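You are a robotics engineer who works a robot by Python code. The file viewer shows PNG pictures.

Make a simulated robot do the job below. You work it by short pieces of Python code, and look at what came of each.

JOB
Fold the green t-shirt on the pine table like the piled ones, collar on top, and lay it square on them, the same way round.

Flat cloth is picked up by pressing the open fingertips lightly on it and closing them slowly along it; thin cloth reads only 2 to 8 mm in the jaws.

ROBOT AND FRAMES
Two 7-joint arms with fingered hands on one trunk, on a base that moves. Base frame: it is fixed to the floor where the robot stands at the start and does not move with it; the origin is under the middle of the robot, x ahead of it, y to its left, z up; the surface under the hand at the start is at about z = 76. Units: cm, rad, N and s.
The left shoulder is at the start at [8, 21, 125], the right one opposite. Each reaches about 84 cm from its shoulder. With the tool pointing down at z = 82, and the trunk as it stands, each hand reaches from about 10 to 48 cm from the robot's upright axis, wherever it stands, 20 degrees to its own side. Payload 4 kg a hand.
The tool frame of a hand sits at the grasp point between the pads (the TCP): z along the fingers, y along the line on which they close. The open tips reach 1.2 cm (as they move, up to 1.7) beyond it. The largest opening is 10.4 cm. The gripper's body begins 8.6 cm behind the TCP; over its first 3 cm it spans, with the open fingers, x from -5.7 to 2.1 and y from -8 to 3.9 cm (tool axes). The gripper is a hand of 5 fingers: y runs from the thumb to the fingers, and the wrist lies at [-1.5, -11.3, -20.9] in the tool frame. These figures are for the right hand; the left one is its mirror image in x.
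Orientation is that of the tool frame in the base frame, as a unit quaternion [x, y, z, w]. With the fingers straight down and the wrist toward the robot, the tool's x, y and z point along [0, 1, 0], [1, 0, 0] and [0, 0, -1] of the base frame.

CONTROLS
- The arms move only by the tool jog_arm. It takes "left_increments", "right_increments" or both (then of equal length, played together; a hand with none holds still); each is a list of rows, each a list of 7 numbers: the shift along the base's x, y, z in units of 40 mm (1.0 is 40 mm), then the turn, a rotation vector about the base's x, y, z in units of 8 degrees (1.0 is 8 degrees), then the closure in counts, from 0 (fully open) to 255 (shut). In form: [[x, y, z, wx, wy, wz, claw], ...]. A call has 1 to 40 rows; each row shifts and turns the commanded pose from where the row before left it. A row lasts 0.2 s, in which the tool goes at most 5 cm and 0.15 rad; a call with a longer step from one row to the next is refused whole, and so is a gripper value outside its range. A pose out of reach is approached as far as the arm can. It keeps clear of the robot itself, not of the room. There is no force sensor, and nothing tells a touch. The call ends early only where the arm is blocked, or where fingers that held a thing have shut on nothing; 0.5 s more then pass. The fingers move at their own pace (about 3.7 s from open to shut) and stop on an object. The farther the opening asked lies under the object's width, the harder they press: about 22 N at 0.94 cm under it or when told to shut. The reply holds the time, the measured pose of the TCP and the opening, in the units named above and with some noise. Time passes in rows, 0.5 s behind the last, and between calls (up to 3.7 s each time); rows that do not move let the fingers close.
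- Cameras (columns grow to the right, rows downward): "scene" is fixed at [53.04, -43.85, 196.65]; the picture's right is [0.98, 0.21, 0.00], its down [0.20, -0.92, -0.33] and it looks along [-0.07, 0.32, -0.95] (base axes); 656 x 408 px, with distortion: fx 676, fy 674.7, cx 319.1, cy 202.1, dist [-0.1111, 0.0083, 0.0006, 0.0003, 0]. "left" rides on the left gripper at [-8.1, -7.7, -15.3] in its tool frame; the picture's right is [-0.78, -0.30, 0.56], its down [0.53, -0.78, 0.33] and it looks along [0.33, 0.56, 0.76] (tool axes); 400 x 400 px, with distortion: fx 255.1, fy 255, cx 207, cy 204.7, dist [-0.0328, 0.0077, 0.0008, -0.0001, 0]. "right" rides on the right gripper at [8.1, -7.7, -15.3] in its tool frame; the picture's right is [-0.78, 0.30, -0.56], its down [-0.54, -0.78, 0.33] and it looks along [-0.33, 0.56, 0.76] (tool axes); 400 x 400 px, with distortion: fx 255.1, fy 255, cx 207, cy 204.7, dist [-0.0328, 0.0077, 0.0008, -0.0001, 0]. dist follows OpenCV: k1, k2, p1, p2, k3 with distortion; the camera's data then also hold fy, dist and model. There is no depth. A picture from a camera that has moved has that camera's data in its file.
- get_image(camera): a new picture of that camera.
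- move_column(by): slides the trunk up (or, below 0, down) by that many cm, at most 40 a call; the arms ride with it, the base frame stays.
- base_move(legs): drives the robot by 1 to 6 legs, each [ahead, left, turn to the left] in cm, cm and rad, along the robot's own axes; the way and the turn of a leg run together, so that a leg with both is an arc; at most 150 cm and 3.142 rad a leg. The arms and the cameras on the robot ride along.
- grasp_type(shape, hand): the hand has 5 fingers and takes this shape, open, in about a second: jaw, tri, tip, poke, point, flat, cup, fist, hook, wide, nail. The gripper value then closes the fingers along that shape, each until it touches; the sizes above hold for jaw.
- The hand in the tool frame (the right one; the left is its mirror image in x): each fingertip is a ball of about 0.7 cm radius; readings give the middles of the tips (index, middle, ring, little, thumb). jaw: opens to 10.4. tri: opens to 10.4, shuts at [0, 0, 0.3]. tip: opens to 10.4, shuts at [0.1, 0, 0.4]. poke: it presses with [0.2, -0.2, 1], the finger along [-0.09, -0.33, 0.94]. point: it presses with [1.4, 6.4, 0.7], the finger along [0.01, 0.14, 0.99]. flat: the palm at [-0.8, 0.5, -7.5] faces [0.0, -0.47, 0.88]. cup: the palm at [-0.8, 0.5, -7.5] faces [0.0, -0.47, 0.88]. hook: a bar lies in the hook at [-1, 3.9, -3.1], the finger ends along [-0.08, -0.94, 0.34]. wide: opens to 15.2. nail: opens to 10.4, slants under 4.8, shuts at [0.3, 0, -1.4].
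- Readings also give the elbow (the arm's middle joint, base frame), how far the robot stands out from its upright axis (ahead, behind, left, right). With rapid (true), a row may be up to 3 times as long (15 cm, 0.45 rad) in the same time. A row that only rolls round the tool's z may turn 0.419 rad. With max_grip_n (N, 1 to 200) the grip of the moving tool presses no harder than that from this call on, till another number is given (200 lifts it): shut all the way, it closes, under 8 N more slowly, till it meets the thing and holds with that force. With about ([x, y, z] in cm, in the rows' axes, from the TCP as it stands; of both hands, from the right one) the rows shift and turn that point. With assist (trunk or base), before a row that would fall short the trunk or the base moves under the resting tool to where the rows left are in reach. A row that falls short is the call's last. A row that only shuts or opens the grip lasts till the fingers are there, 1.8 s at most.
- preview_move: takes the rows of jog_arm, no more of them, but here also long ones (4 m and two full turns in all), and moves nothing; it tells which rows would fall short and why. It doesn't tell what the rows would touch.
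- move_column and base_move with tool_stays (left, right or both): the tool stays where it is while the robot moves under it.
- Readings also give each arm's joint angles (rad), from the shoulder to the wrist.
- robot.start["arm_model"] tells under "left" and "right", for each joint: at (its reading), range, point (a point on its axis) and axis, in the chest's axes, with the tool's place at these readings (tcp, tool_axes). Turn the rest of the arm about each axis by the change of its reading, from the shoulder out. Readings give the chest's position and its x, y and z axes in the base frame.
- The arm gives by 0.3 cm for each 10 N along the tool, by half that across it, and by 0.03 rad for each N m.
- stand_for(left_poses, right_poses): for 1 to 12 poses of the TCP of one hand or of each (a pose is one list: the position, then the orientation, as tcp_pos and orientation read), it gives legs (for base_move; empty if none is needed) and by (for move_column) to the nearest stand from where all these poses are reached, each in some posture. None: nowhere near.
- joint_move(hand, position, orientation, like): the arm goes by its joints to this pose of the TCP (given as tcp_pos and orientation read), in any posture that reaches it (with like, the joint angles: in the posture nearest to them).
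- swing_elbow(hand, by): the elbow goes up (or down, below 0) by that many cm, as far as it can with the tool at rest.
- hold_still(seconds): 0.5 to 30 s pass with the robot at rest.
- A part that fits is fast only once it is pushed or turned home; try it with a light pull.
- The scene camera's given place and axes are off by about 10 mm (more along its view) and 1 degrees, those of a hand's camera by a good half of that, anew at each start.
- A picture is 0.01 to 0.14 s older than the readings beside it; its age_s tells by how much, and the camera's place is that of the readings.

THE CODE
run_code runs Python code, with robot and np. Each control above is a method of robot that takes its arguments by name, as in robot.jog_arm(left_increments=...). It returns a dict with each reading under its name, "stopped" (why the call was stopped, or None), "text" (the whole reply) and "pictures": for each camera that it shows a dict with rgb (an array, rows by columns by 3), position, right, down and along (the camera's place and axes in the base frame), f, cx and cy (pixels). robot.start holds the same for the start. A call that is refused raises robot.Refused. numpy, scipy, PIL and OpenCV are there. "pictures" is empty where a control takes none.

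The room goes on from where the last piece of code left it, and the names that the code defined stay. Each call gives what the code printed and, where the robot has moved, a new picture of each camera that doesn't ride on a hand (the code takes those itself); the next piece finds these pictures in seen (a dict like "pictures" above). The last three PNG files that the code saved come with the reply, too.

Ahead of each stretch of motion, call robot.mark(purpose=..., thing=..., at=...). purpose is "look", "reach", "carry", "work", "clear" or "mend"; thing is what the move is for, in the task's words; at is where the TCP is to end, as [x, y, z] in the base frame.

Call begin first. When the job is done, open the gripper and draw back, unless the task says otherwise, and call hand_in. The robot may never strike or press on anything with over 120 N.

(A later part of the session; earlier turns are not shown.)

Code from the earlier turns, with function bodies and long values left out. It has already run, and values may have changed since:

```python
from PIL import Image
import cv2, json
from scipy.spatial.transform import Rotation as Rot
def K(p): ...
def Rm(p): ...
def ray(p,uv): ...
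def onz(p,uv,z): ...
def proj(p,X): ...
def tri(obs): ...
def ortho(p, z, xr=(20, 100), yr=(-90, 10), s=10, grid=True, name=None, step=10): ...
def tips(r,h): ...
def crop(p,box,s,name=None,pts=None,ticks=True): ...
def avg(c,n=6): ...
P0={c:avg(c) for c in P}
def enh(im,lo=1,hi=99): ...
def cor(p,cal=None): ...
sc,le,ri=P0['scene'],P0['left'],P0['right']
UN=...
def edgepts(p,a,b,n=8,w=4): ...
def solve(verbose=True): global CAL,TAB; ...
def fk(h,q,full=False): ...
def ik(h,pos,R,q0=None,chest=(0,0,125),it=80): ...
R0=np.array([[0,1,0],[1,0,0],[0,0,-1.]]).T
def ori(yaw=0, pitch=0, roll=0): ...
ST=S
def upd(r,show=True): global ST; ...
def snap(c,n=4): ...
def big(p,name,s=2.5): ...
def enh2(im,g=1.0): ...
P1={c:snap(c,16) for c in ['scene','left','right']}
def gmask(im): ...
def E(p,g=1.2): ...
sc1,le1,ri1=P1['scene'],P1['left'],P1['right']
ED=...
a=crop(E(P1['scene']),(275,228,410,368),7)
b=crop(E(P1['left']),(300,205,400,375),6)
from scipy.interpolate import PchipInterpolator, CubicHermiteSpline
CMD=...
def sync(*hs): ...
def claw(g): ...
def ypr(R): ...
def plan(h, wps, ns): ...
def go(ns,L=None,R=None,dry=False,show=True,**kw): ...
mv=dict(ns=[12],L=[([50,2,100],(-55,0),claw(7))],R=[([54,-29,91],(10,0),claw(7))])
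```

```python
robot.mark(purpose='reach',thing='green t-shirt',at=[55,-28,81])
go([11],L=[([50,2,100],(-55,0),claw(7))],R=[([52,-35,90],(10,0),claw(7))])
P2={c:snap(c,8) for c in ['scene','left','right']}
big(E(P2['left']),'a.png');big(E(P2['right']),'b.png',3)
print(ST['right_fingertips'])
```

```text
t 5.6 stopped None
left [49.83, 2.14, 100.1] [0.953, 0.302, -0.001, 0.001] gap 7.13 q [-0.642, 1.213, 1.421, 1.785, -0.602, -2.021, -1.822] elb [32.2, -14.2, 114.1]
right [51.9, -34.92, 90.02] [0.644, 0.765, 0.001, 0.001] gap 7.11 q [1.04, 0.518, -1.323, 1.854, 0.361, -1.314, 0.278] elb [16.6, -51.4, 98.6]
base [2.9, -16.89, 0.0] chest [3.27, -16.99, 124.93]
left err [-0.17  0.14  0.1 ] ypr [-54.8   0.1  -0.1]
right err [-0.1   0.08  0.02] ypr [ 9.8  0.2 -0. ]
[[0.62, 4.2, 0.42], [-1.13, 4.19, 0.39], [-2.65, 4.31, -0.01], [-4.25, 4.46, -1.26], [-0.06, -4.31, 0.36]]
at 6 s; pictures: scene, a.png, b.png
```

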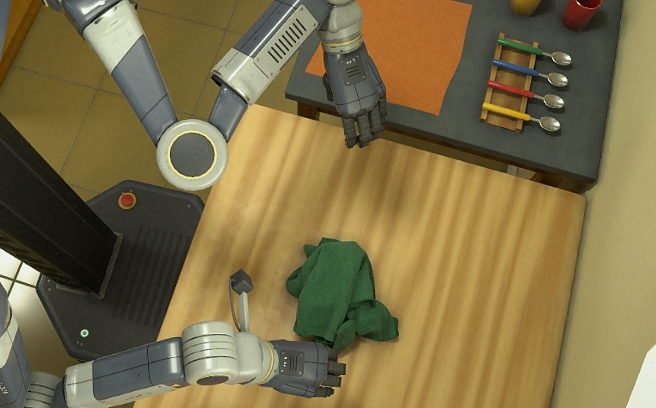

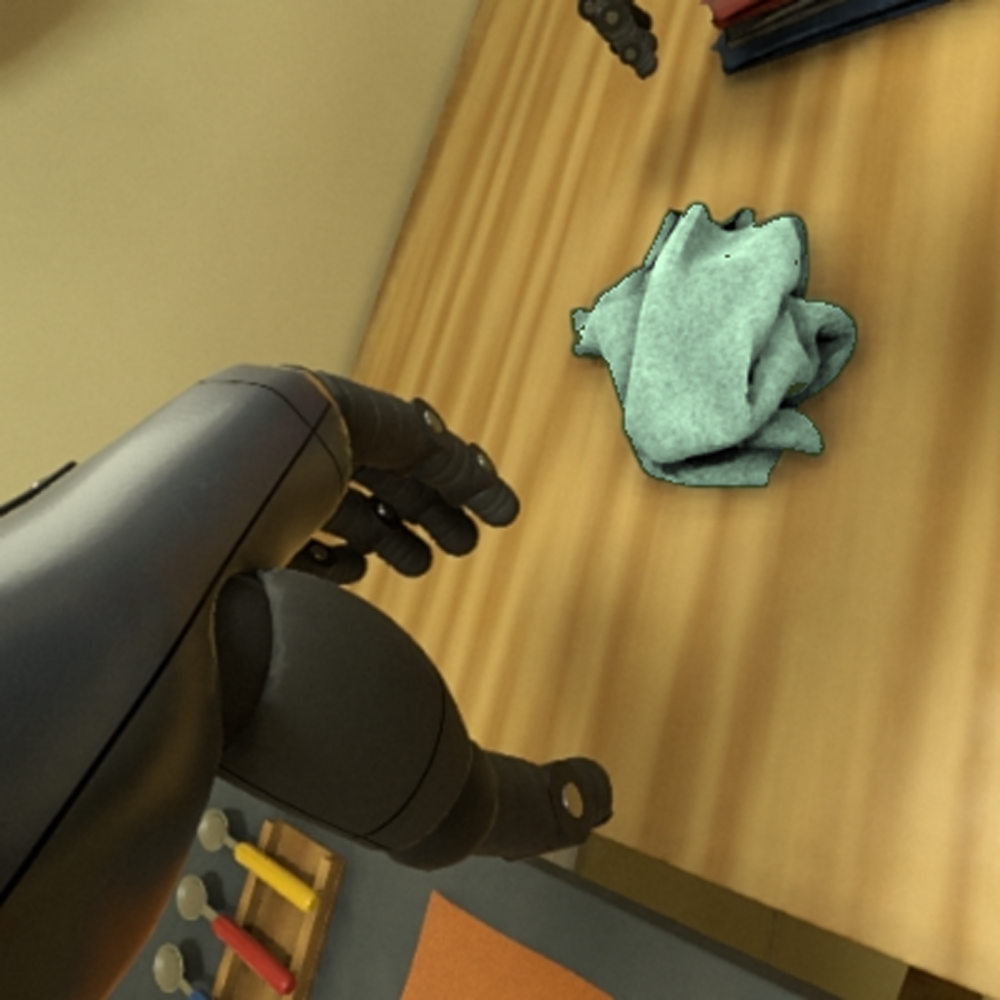

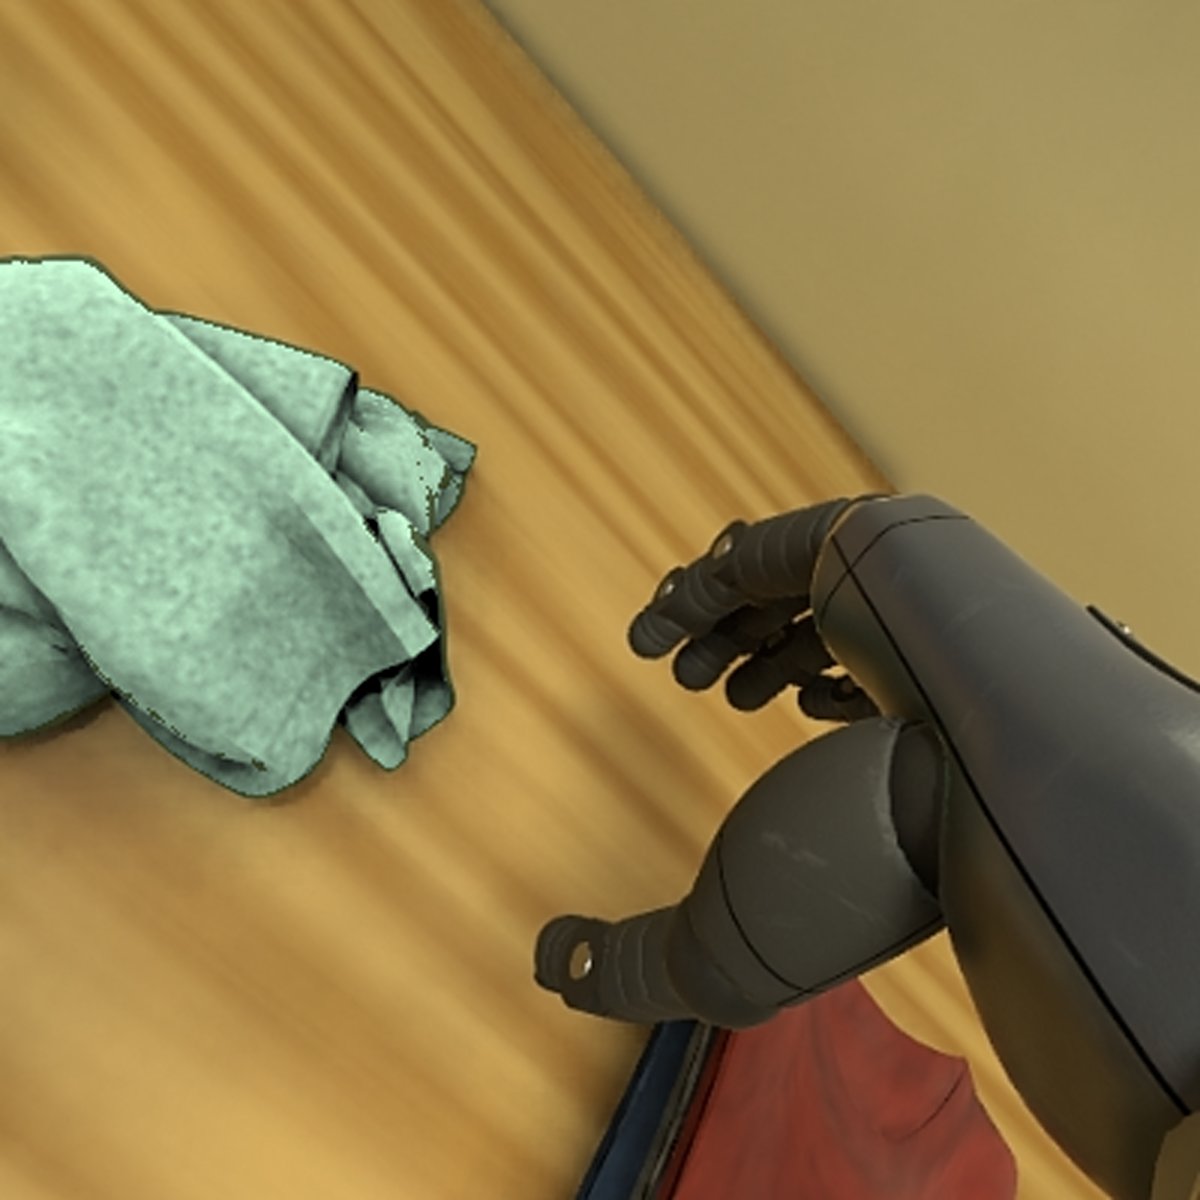

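```python
sc2,le2,ri2=P2['scene'],P2['left'],P2['right']
a=crop(E(ri2),(40,95,170,275),6);b=crop(E(le2),(220,70,350,200),7)
Image.fromarray(np.hstack([a,np.pad(b,((0,a.shape[0]-b.shape[0]),(0,0),(0,0)))])).save('a.png')
def sweep(views,xr,yr,zs,s=8,win=21):
    best=[]
    for z in zs:
        ims=[]
        for p in views:
            g=ortho(p,z,xr,yr,s,grid=False).astype(np.float32)[...,1]
            g=np.log(g+5);g=cv2.GaussianBlur(g,(0,0),.8)-cv2.GaussianBlur(g,(0,0),4);g=np.clip(g,-.04,.04)
            ims.append(g)
        sc_=0;n=0
        B=lambda x:cv2.GaussianBlur(x,(0,0),win/3)
        for i in range(len(ims)):
            for j in range(i):
                sc_=sc_+B(ims[i]*ims[j])/np.sqrt(B(ims[i]**2)*B(ims[j]**2)+1e-10);n+=1
        best.append(sc_/n)
    best=np.array(best);return np.array(zs)[best.argmax(0)],best.max(0)
Z,Q=sweep([cor(p) for p in [ri,ri1,ri2,sc1,le2]],(44,70),(-35,-8),np.arange(75,87,.25))
np.set_printoptions(linewidth=200,precision=1)
print('y',np.arange(-10,-34,-1.5))
for x in np.arange(66,46,-1.5): print(x,np.array([Z[int((70-x)*8),int((-8-y)*8)] if Q[int((70-x)*8),int((-8-y)*8)]>.15 else np.nan for y in np.arange(-10,-34,-1.5)]))
np.set_printoptions(precision=2)
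ortho(E(cor(sc1)),81.5,(44,70),(-35,-8),35,name='b.png',step=2)
```

```text
y [-10.  -11.5 -13.  -14.5 -16.  -17.5 -19.  -20.5 -22.  -23.5 -25.  -26.5 -28.  -29.5 -31.  -32.5]
66.0 [76.  76.  75.8 76.2 76.2 78.  80.5 80.8 81.  76.8 79.2 77.5 77.8 76.  76.  76. ]
64.5 [76.  76.  76.  81.5 82.  82.5 82.5 82.5 81.8 81.8 78.5 77.8 75.8 75.8 76.  76. ]
63.0 [76.  80.2 80.5  nan 79.2 80.2 84.5 81.5 82.  82.  78.  78.  77.  81.5 76.8 76.2]
61.5 [81.  84.8 84.8 84.2 80.  80.8 85.5 82.  82.  80.2 84.5 79.  75.  82.2 82.  81.5]
60.0 [81.5 81.2 80.8 79.8 79.8  nan 83.  83.  82.8 81.  80.8 80.8  nan 81.8 80.5 80.5]
58.5 [81.5  nan 80.8 80.5  nan 82.5 82.8 82.8 82.5 82.5 80.8 79.  86.8 81.8 80.2 76.8]
57.0 [ nan  nan  nan  nan 85.8 82.8 83.  82.8 82.8 82.5 82.2 82.2 82.2 82.  79.2 77.2]
55.5 [ nan 78.8 78.8  nan 82.2 82.8 82.8 82.8 83.  82.8 82.5 82.2 82.2 81.2 77.5 76.5]
54.0 [76.5 78.8  nan  nan 81.2 81.5 81.8 82.  82.  82.  82.8 82.5 79.2 79.  78.8 77.2]
52.5 [76.2  nan  nan 81.  81.2 81.5 81.5 81.5 81.5 81.5 80.5 79.8 79.  78.  75.2 76.2]
51.0 [76.5  nan  nan  nan  nan 81.5 81.8 81.8 81.5 81.2 77.  80.  78.8 78.2 76.  76.2]
49.5 [ nan  nan  nan  nan  nan 81.5 81.5 81.2 80.8 80.5 77.  76.8 76.5 76.  75.8 75.8]
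48.0 [ nan 75.5  nan  nan  nan  nan 83.8 84.  80.2  nan 76.8 76.2 76.5 76.2 75.8 75.8]
46.5 [ nan 75.5 75.8 76.   nan 76.2  nan  nan  nan  nan 76.  75.8 76.2 76.2 76.  75.8]
at 6 s; pictures: a.png, b.png
```

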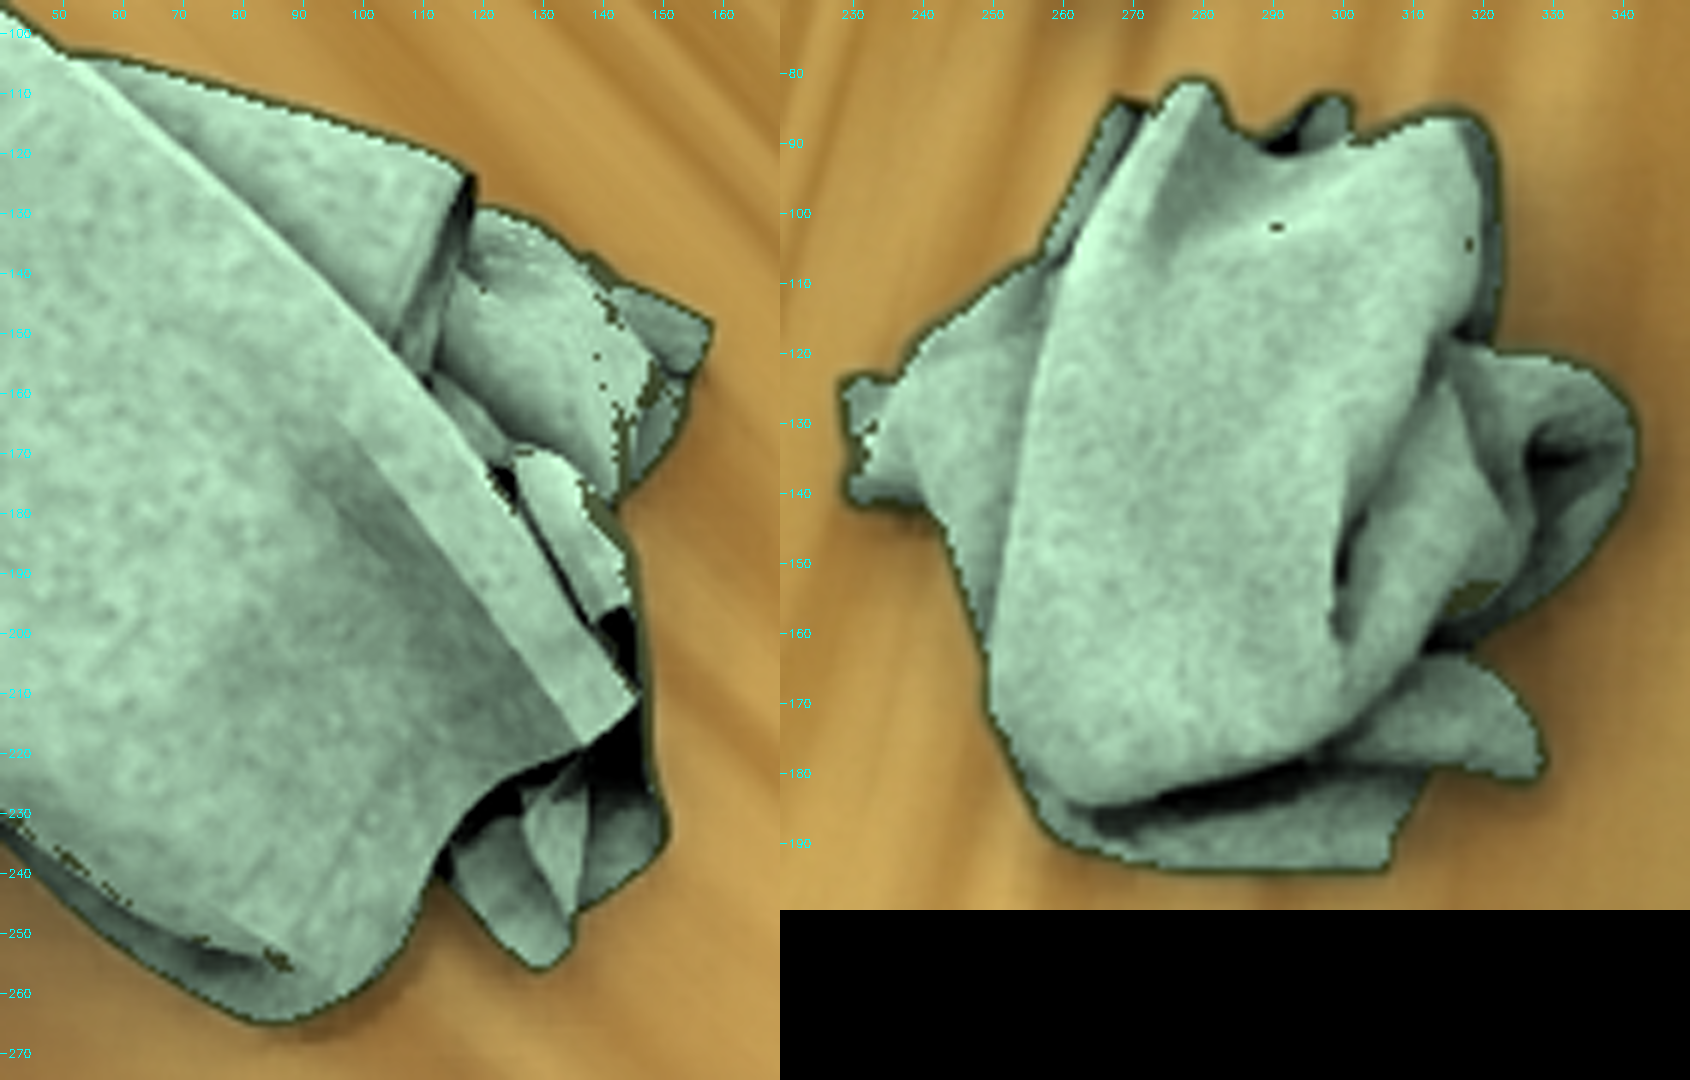

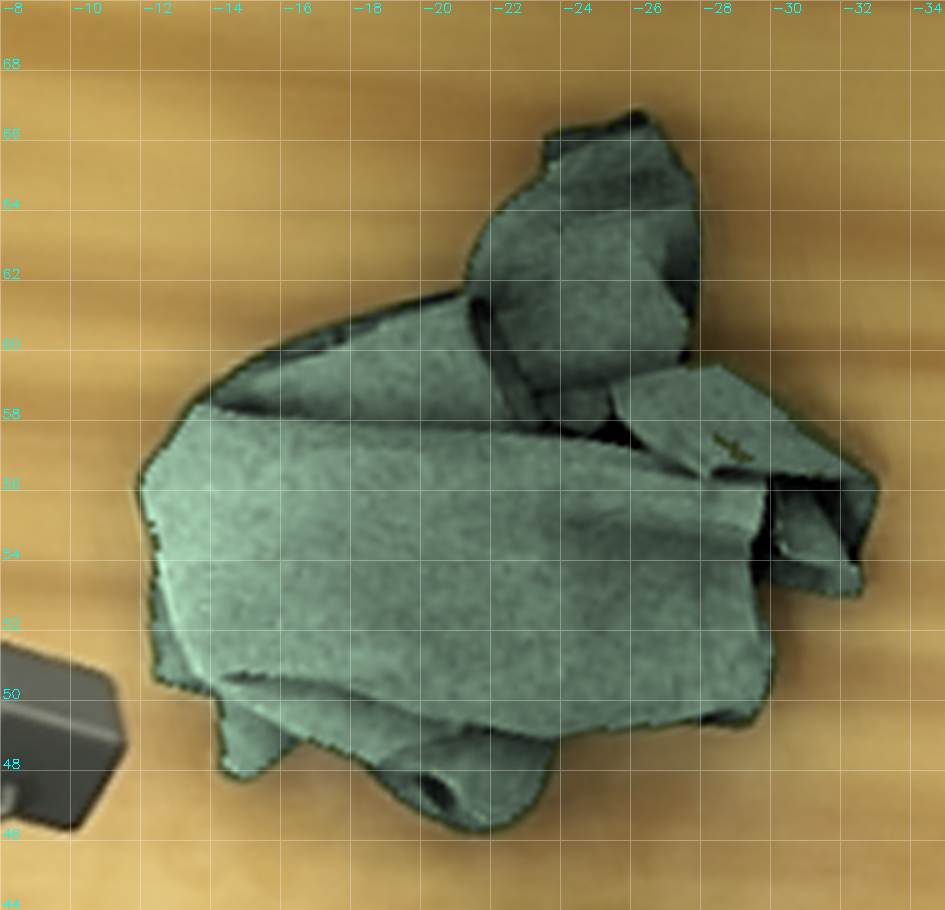

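```python
robot.mark(purpose='reach',thing='hem of the green t-shirt',at=[50.3,-27.2,78])
go([5,4],R=[([50.3,-27.8,84.5],(3,0),claw(4.4)),([50.3,-27.2,78.0],(2,0))])
p=snap('right');big(E(p),'a.png',2.5)
def grip(L=None,R=None,n=6,show=True,**kw):
    a={}
    for h,c in [('left',L),('right',R)]:
        if c is not None:
            c0=CMD[h]['c'];a[h+'_increments']=[[0,0,0,0,0,0,int(round(v))] for v in np.linspace(c0,c,n+1)[1:]];CMD[h]['c']=c
    r=upd(robot.jog_arm(**a,**kw),show)
    if r['stopped']:print(r['text'])
    return r
grip(R=255,n=1)
p=snap('right');big(E(p),'b.png',2.5);print(ST['right_fingertips'])
```

```text
t 7.8 stopped None
left [49.83, 2.17, 100.07] [0.953, 0.302, -0.001, 0.001] gap 7.13 q [-0.642, 1.21, 1.424, 1.784, -0.6, -2.019, -1.822] elb [32.2, -14.2, 114.2]
right [50.19, -27.0, 78.12] [0.695, 0.719, -0.001, 0.001] gap 4.33 q [0.951, 0.246, -1.494, 1.597, -0.105, -1.063, 0.602] elb [13.5, -44.9, 95.9]
base [2.9, -16.89, 0.0] chest [3.24, -16.95, 125.0]
right err [-0.11  0.2   0.12] ypr [ 1.9 -0.  -0.2]
t 10.5 stopped None
left [49.83, 2.16, 100.06] [0.953, 0.302, -0.001, 0.001] gap 7.13 q [-0.642, 1.21, 1.424, 1.784, -0.6, -2.019, -1.822] elb [32.2, -14.2, 114.1]
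right [50.18, -27.04, 78.11] [0.695, 0.719, -0.002, 0.001] gap 0.0 q [0.949, 0.248, -1.494, 1.597, -0.103, -1.065, 0.602] elb [13.5, -44.9, 95.9]
base [2.9, -16.89, 0.0] chest [3.24, -16.96, 125.0]
[[0.83, 0.47, 0.46], [-1.01, 0.57, 0.47], [-2.73, 0.08, 0.1], [-4.31, 0.18, -1.25], [0.04, -1.06, 0.35]]
at 11 s; pictures: scene, a.png, b.png
```

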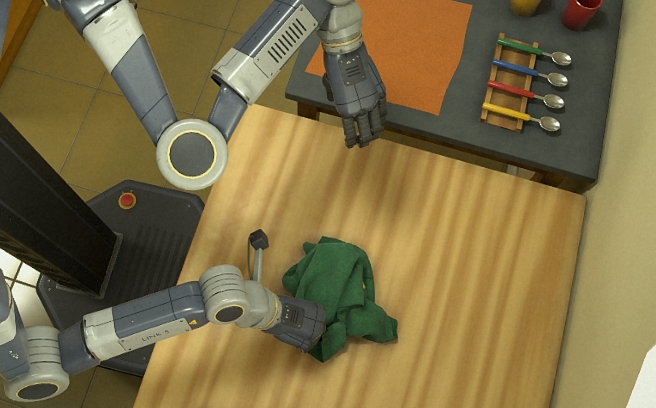

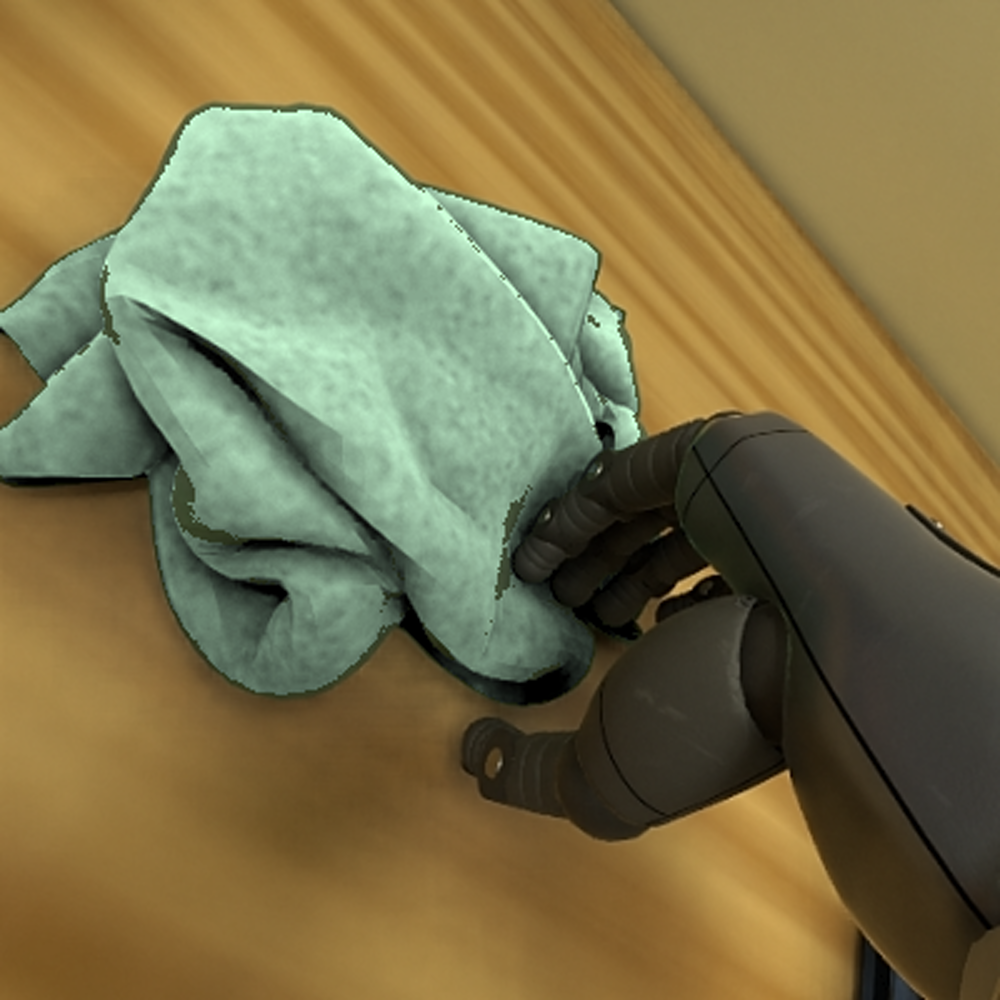

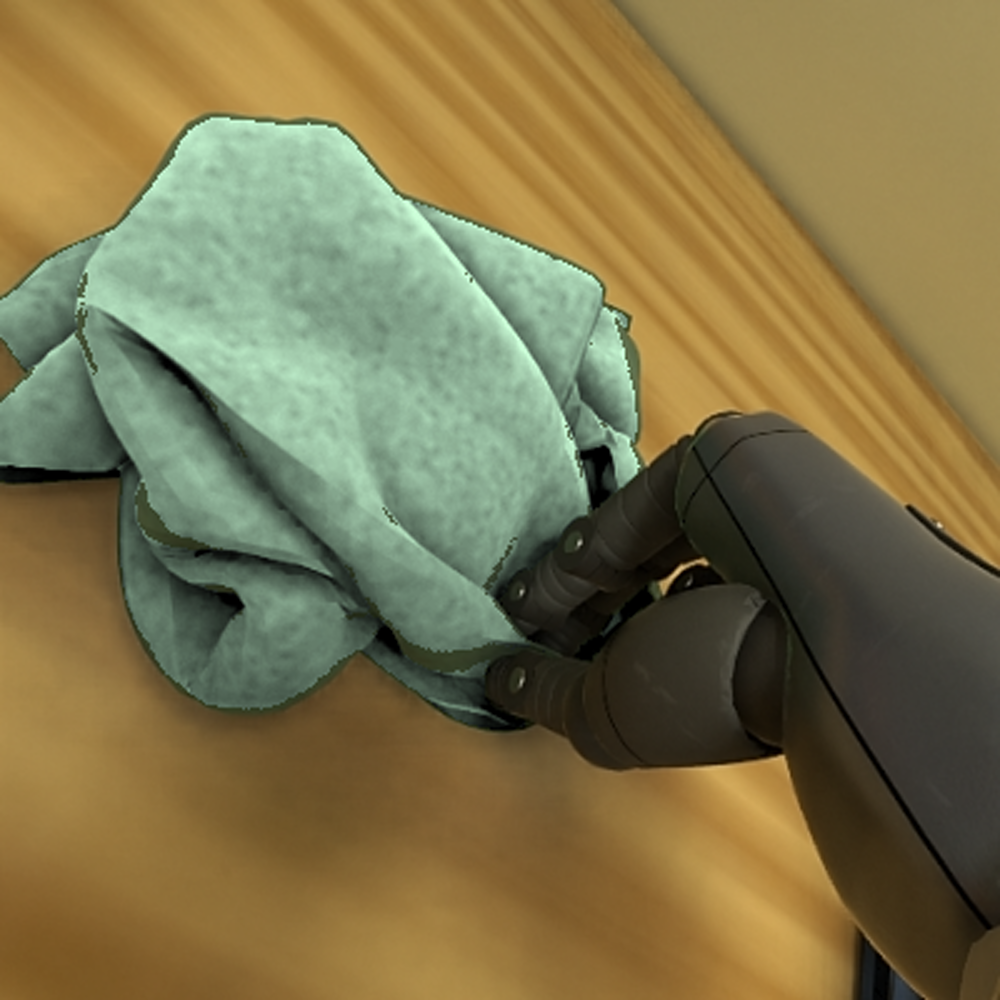

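```python
robot.mark(purpose='work',thing='green t-shirt: spread the hem',at=[42,-33,87])
go([4,5],R=[([48.5,-28.5,84],),([42,-33,87],)])
def look(box=(230,170,470,408),s=4):
    global PS,PL,PR
    PS,PL,PR=snap('scene',8),snap('left',6),snap('right',6)
    crop(E(PS),box,s,'a.png');crop(E(PL),(0,0,400,400),2.5,'b.png');crop(E(PR),(0,0,400,400),2.5,'c.png')
look()
```

```text
t 12.8 stopped None
left [49.84, 2.11, 100.06] [0.953, 0.302, -0.001, 0.001] gap 7.13 q [-0.642, 1.21, 1.424, 1.782, -0.599, -2.018, -1.822] elb [32.2, -14.2, 114.2]
right [41.91, -32.95, 87.07] [0.695, 0.719, -0.001, 0.001] gap 0.0 q [1.597, 0.527, -2.117, 2.115, 0.058, -1.283, 0.672] elb [8.8, -53.8, 99.6]
base [2.9, -16.89, 0.0] chest [3.22, -17.02, 125.02]
right err [-0.09  0.05  0.07] ypr [ 1.9 -0.  -0.2]
at 13 s; pictures: scene, a.png, b.png, c.png
```

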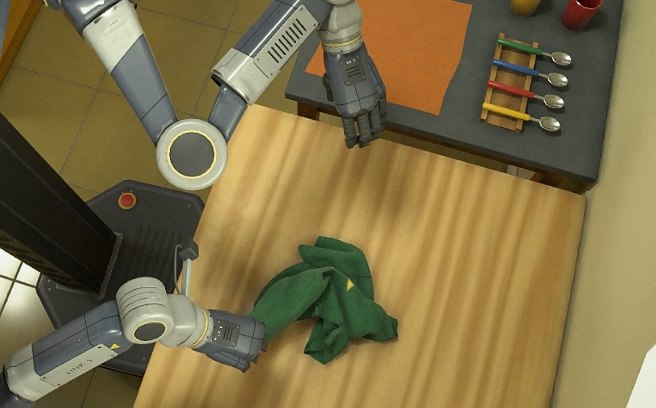

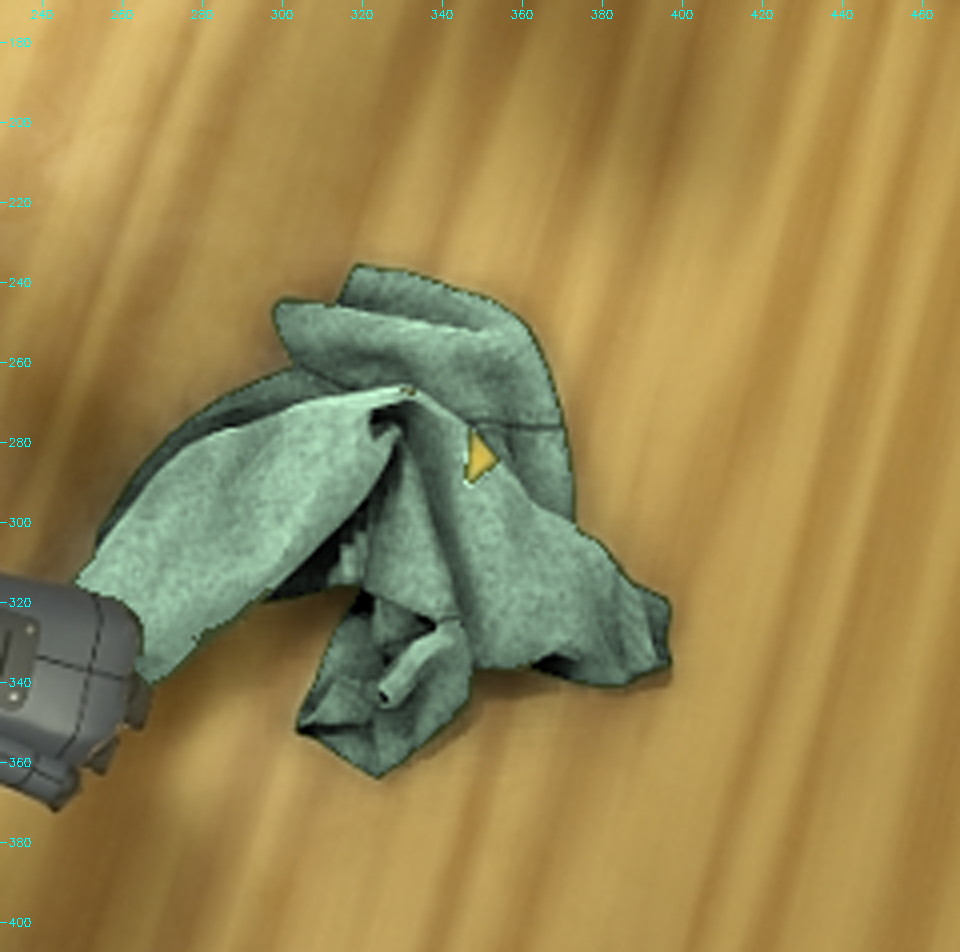

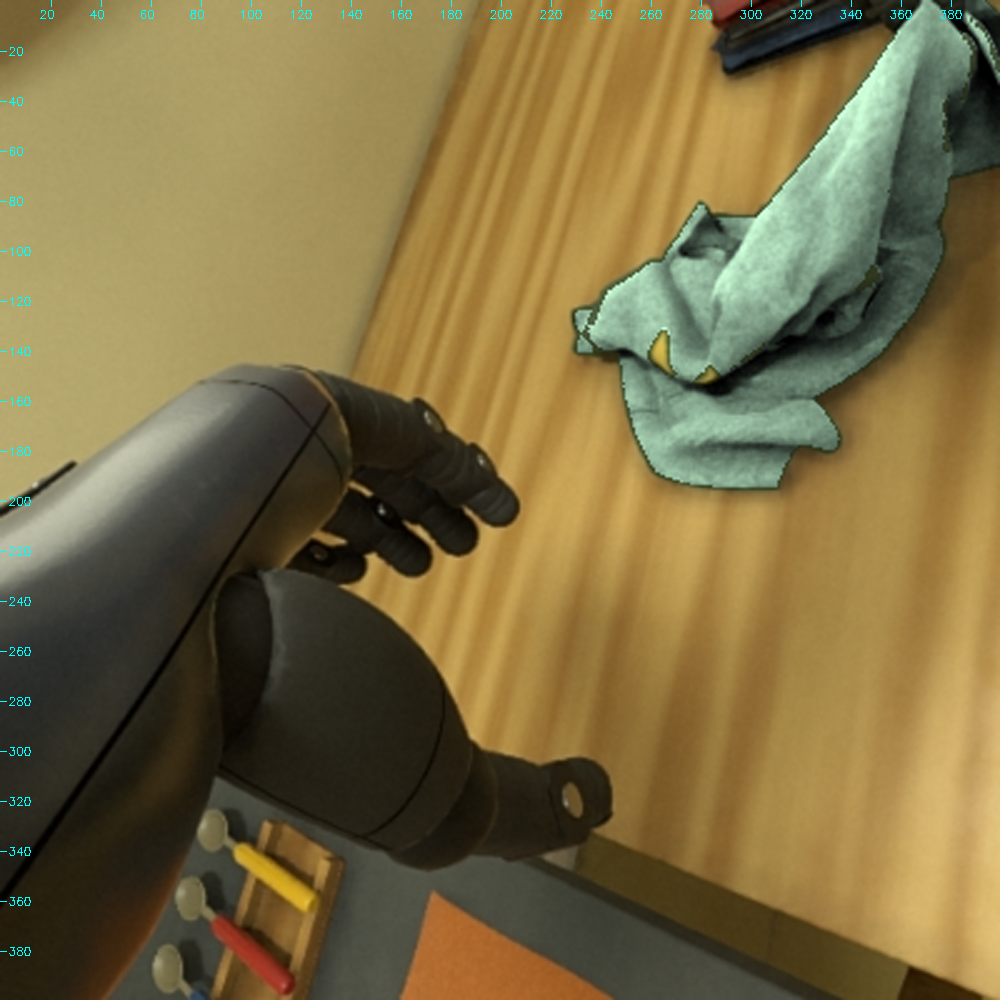

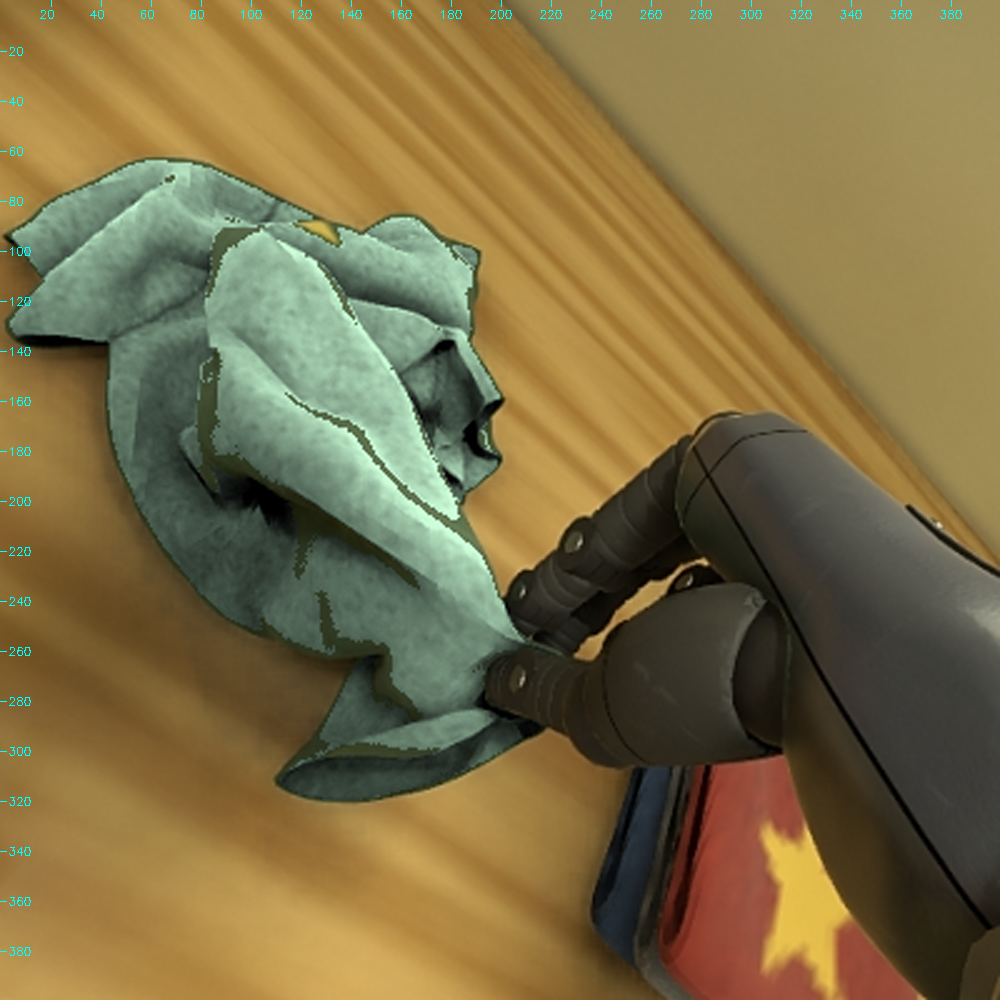

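```python
PS3,PL3,PR3=snap('scene',16),snap('left',16),snap('right',16)
def E(p,g=1.2):
    im=p['rgb'];f=im.astype(np.float32);m=gmask(im)
    if m.sum()<50: return p
    mi=cv2.erode(m.astype(np.uint8),np.ones((3,3)))>0
    m=cv2.morphologyEx(m.astype(np.uint8),cv2.MORPH_CLOSE,np.ones((7,7)))>0
    m&=(f[...,1]>f[...,0]*1.02)|(f.sum(2)<120)
    v=f[...,1]*.7+f[...,0]*.3;a,b=np.percentile(v[mi],[1,99.8]);o=np.clip((v-a*.7)/(b*1.05-a*.7),0,1)**g*255
    out=im.copy();out[m]=np.stack([o*.8,o,o*.85],-1)[m].astype(np.uint8)
    q=dict(p);q['rgb']=out;return q
crop(E(PS3),(285,228,410,370),8,'a.png')
a=crop(E(PL3),(220,65,345,205),7);b=crop(E(PR3),(70,60,210,200),7)
Image.fromarray(np.hstack([a,b])).save('b.png')
print(tri([(cor(PS3),(370,276)),(cor(PL3),(252,164.5))]))
print(tri([(cor(PS3),(349,275.5)),(cor(PL3),(270,163))]))
ortho(E(cor(PS3)),77.5,(40,72),(-38,-6),30,name='c.png',step=2)
```

```text
(array([ 60.3 , -16.55,  77.46]), [np.float64(0.11866637121503969), np.float64(0.11866637121503569)])
(array([ 56.89, -16.98,  76.84]), [np.float64(0.21133880454872622), np.float64(0.21133880454875043)])
at 13 s; pictures: a.png, b.png, c.png
```

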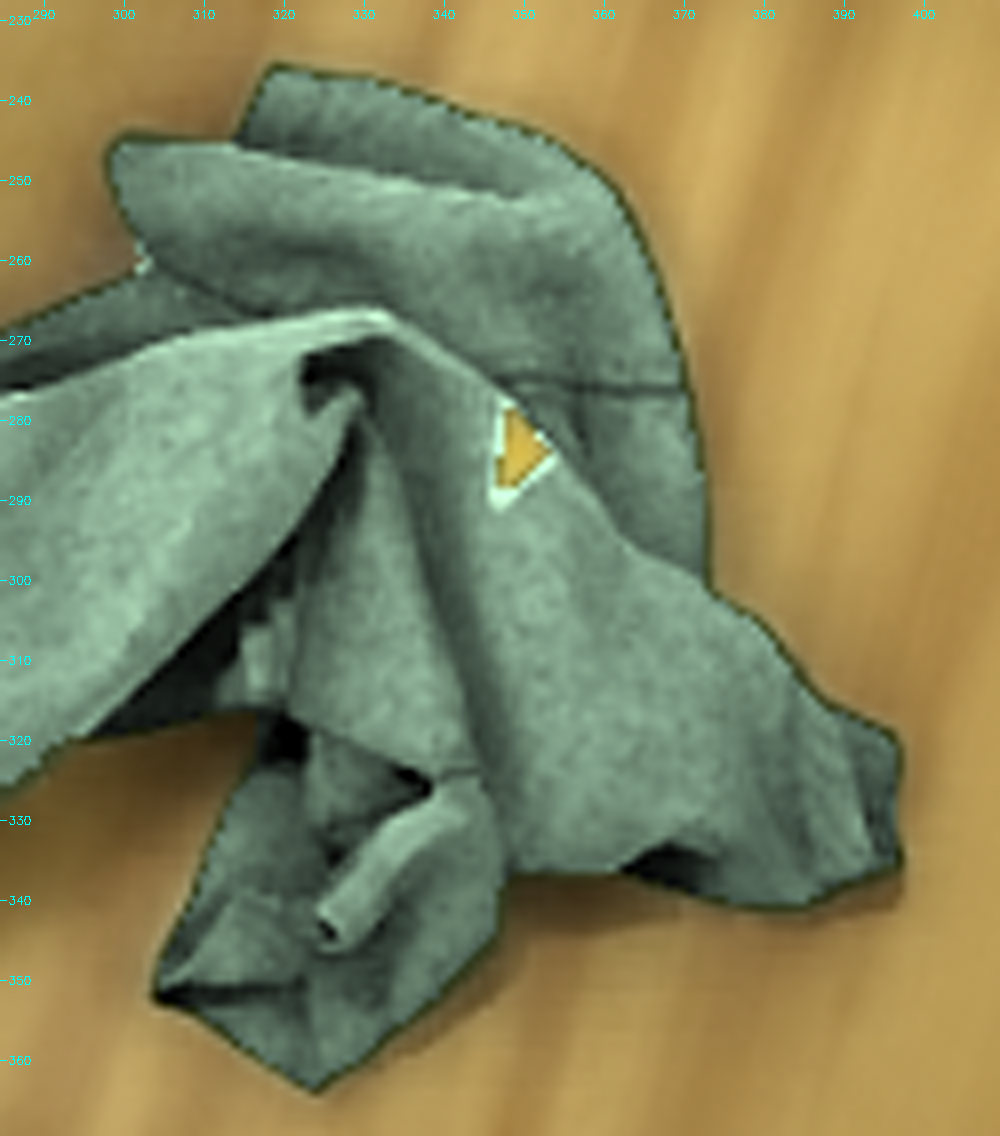

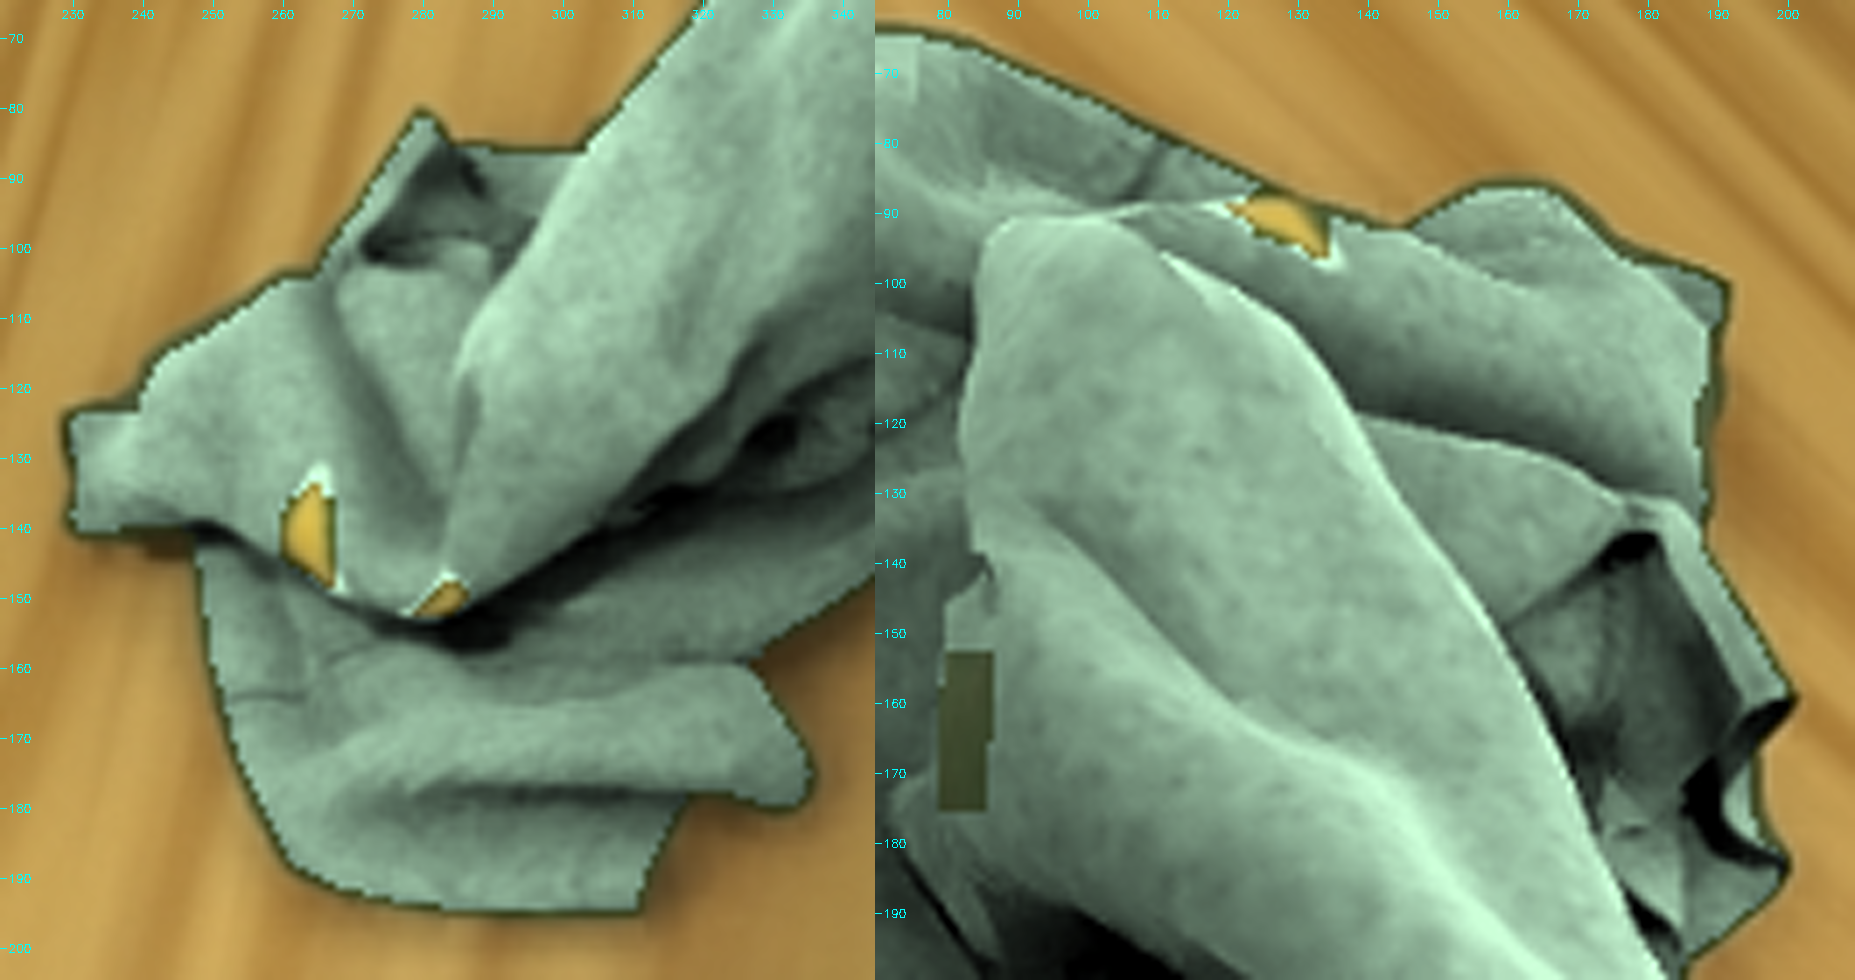

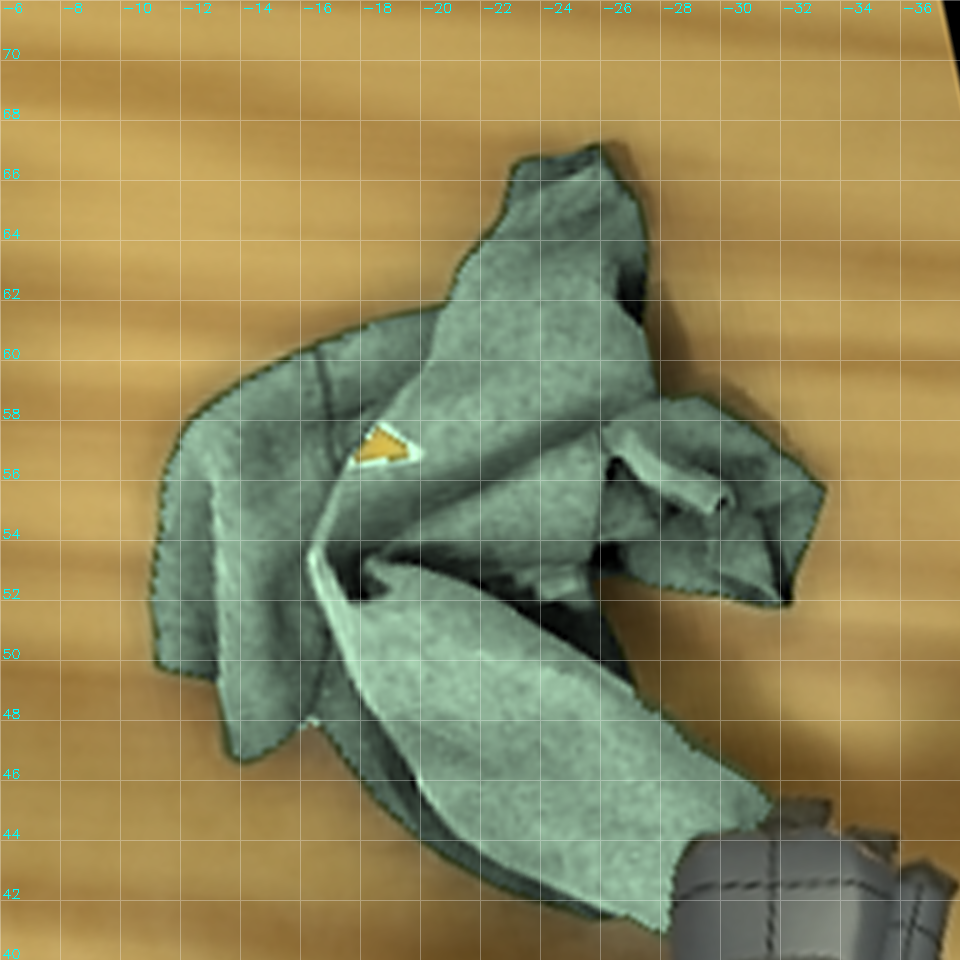

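```python
q=np.array(ST['right_joint angles'])
print(fk('right',q)[0],fk('left',q)[0],ypr(fk('left',q)[1]),ypr(fk('right',q)[1]))
ch=np.array(ST['chest position'])
qn=np.array([.95,.3,-1.4,1.6,0,-1.1,.5])
for pos in [(59.5,-13.5,86),(59.5,-15.3,77.1),(55,-3,120),(35,-3,79),(75,-3,79)]:
    print(pos,ik('left',pos,ori(-8,0),qn,ch))
```

```text
[ 38.57 -15.81 -37.74] [ 38.56  16.03 -37.78] [-2.07  0.21  0.15] [ 2.07  0.21 -0.29]
(59.5, -13.5, 86) (array([ 0.31,  0.72, -1.15,  1.36,  0.24, -1.18,  0.72]), np.float64(0.0026205357688643665), array([ 28.74,  11.7 , 101.98]))
(59.5, -15.3, 77.1) (array([ 0.21,  0.66, -1.18,  1.1 ,  0.15, -0.93,  0.83]), np.float64(0.011514640465333946), array([ 28.01,   9.62, 100.87]))
(55, -3, 120) (array([ 0.44,  1.37, -0.7 ,  1.69,  0.85, -1.97,  0.6 ]), np.float64(0.003288355340867575), array([ 36.74,  17.76, 117.7 ]))
(35, -3, 79) (array([ 1.27,  0.91, -2.53,  2.02, -0.16, -1.07,  1.43]), np.float64(0.27645962038860866), array([ 17.26,  28.08, 107.97]))
(75, -3, 79) (array([ 0.06,  1.05, -1.  ,  0.29,  0.82, -0.57,  0.11]), np.float64(0.010333604339235365), array([ 36.26,   7.3 , 109.1 ]))
at 13 s; pictures: none, as the robot has not moved
```

```python
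def quat(R): return [float(v) for v in Rot.from_matrix(R).as_quat()]
tgt=[59,-12,90]
qg=ik('left',tgt,ori(-8,0),qn,ch)[0];q0=np.array(ST['left_joint angles'])
for t in np.linspace(0,1,7):
    p,R,pts,_=fk('left',q0+(qg-q0)*t,True);print(np.round(p+ch,1),np.round(ypr(R)),np.round(pts[3]+ch,1))
robot.mark(purpose='reach',thing='left shoulder of the green t-shirt',at=[59.5,-15.3,77.1])
upd(robot.joint_move(hand='left',position=tgt,orientation=quat(ori(-8,0)),like=[float(v) for v in qg]))
CMD['left']['p']=np.array(tgt,float);CMD['left']['R']=ori(-8,0)
look()
```

```text
[ 49.7   2.2 100.2] [-55.   0.   0.] [ 32.2 -14.2 114.2]
[ 56.7   7.8 107.9] [-37.  -0.  13.] [ 34.   -9.6 111.4]
[ 61.6   8.3 114.4] [-26.   6.  22.] [ 34.8  -4.6 108.9]
[ 65.    4.3 116.4] [-21.  12.  24.] [ 34.5   0.5 106.7]
[ 66.6  -1.9 112.4] [-19.  14.  20.] [ 33.4   5.2 105. ]
[ 65.   -7.9 102.7] [-15.  10.  11.] [ 31.4   9.4 103.6]
[ 59. -12.  90.] [-8.  0. -0.] [ 29.   12.8 102.5]
t 18.6 stopped None
left [58.95, -11.98, 90.03] [0.756, 0.655, 0.0, 0.001] gap 7.13 q [0.374, 0.754, -1.133, 1.492, 0.29, -1.292, 0.682] elb [28.8, 13.0, 102.6]
right [41.91, -32.89, 87.1] [0.695, 0.719, -0.002, 0.001] gap 0.0 q [1.595, 0.524, -2.114, 2.114, 0.059, -1.286, 0.67] elb [8.9, -53.8, 99.6]
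base [2.9, -16.89, 0.0] chest [3.23, -16.96, 125.03]
at 19 s; pictures: scene, a.png, b.png, c.png
```

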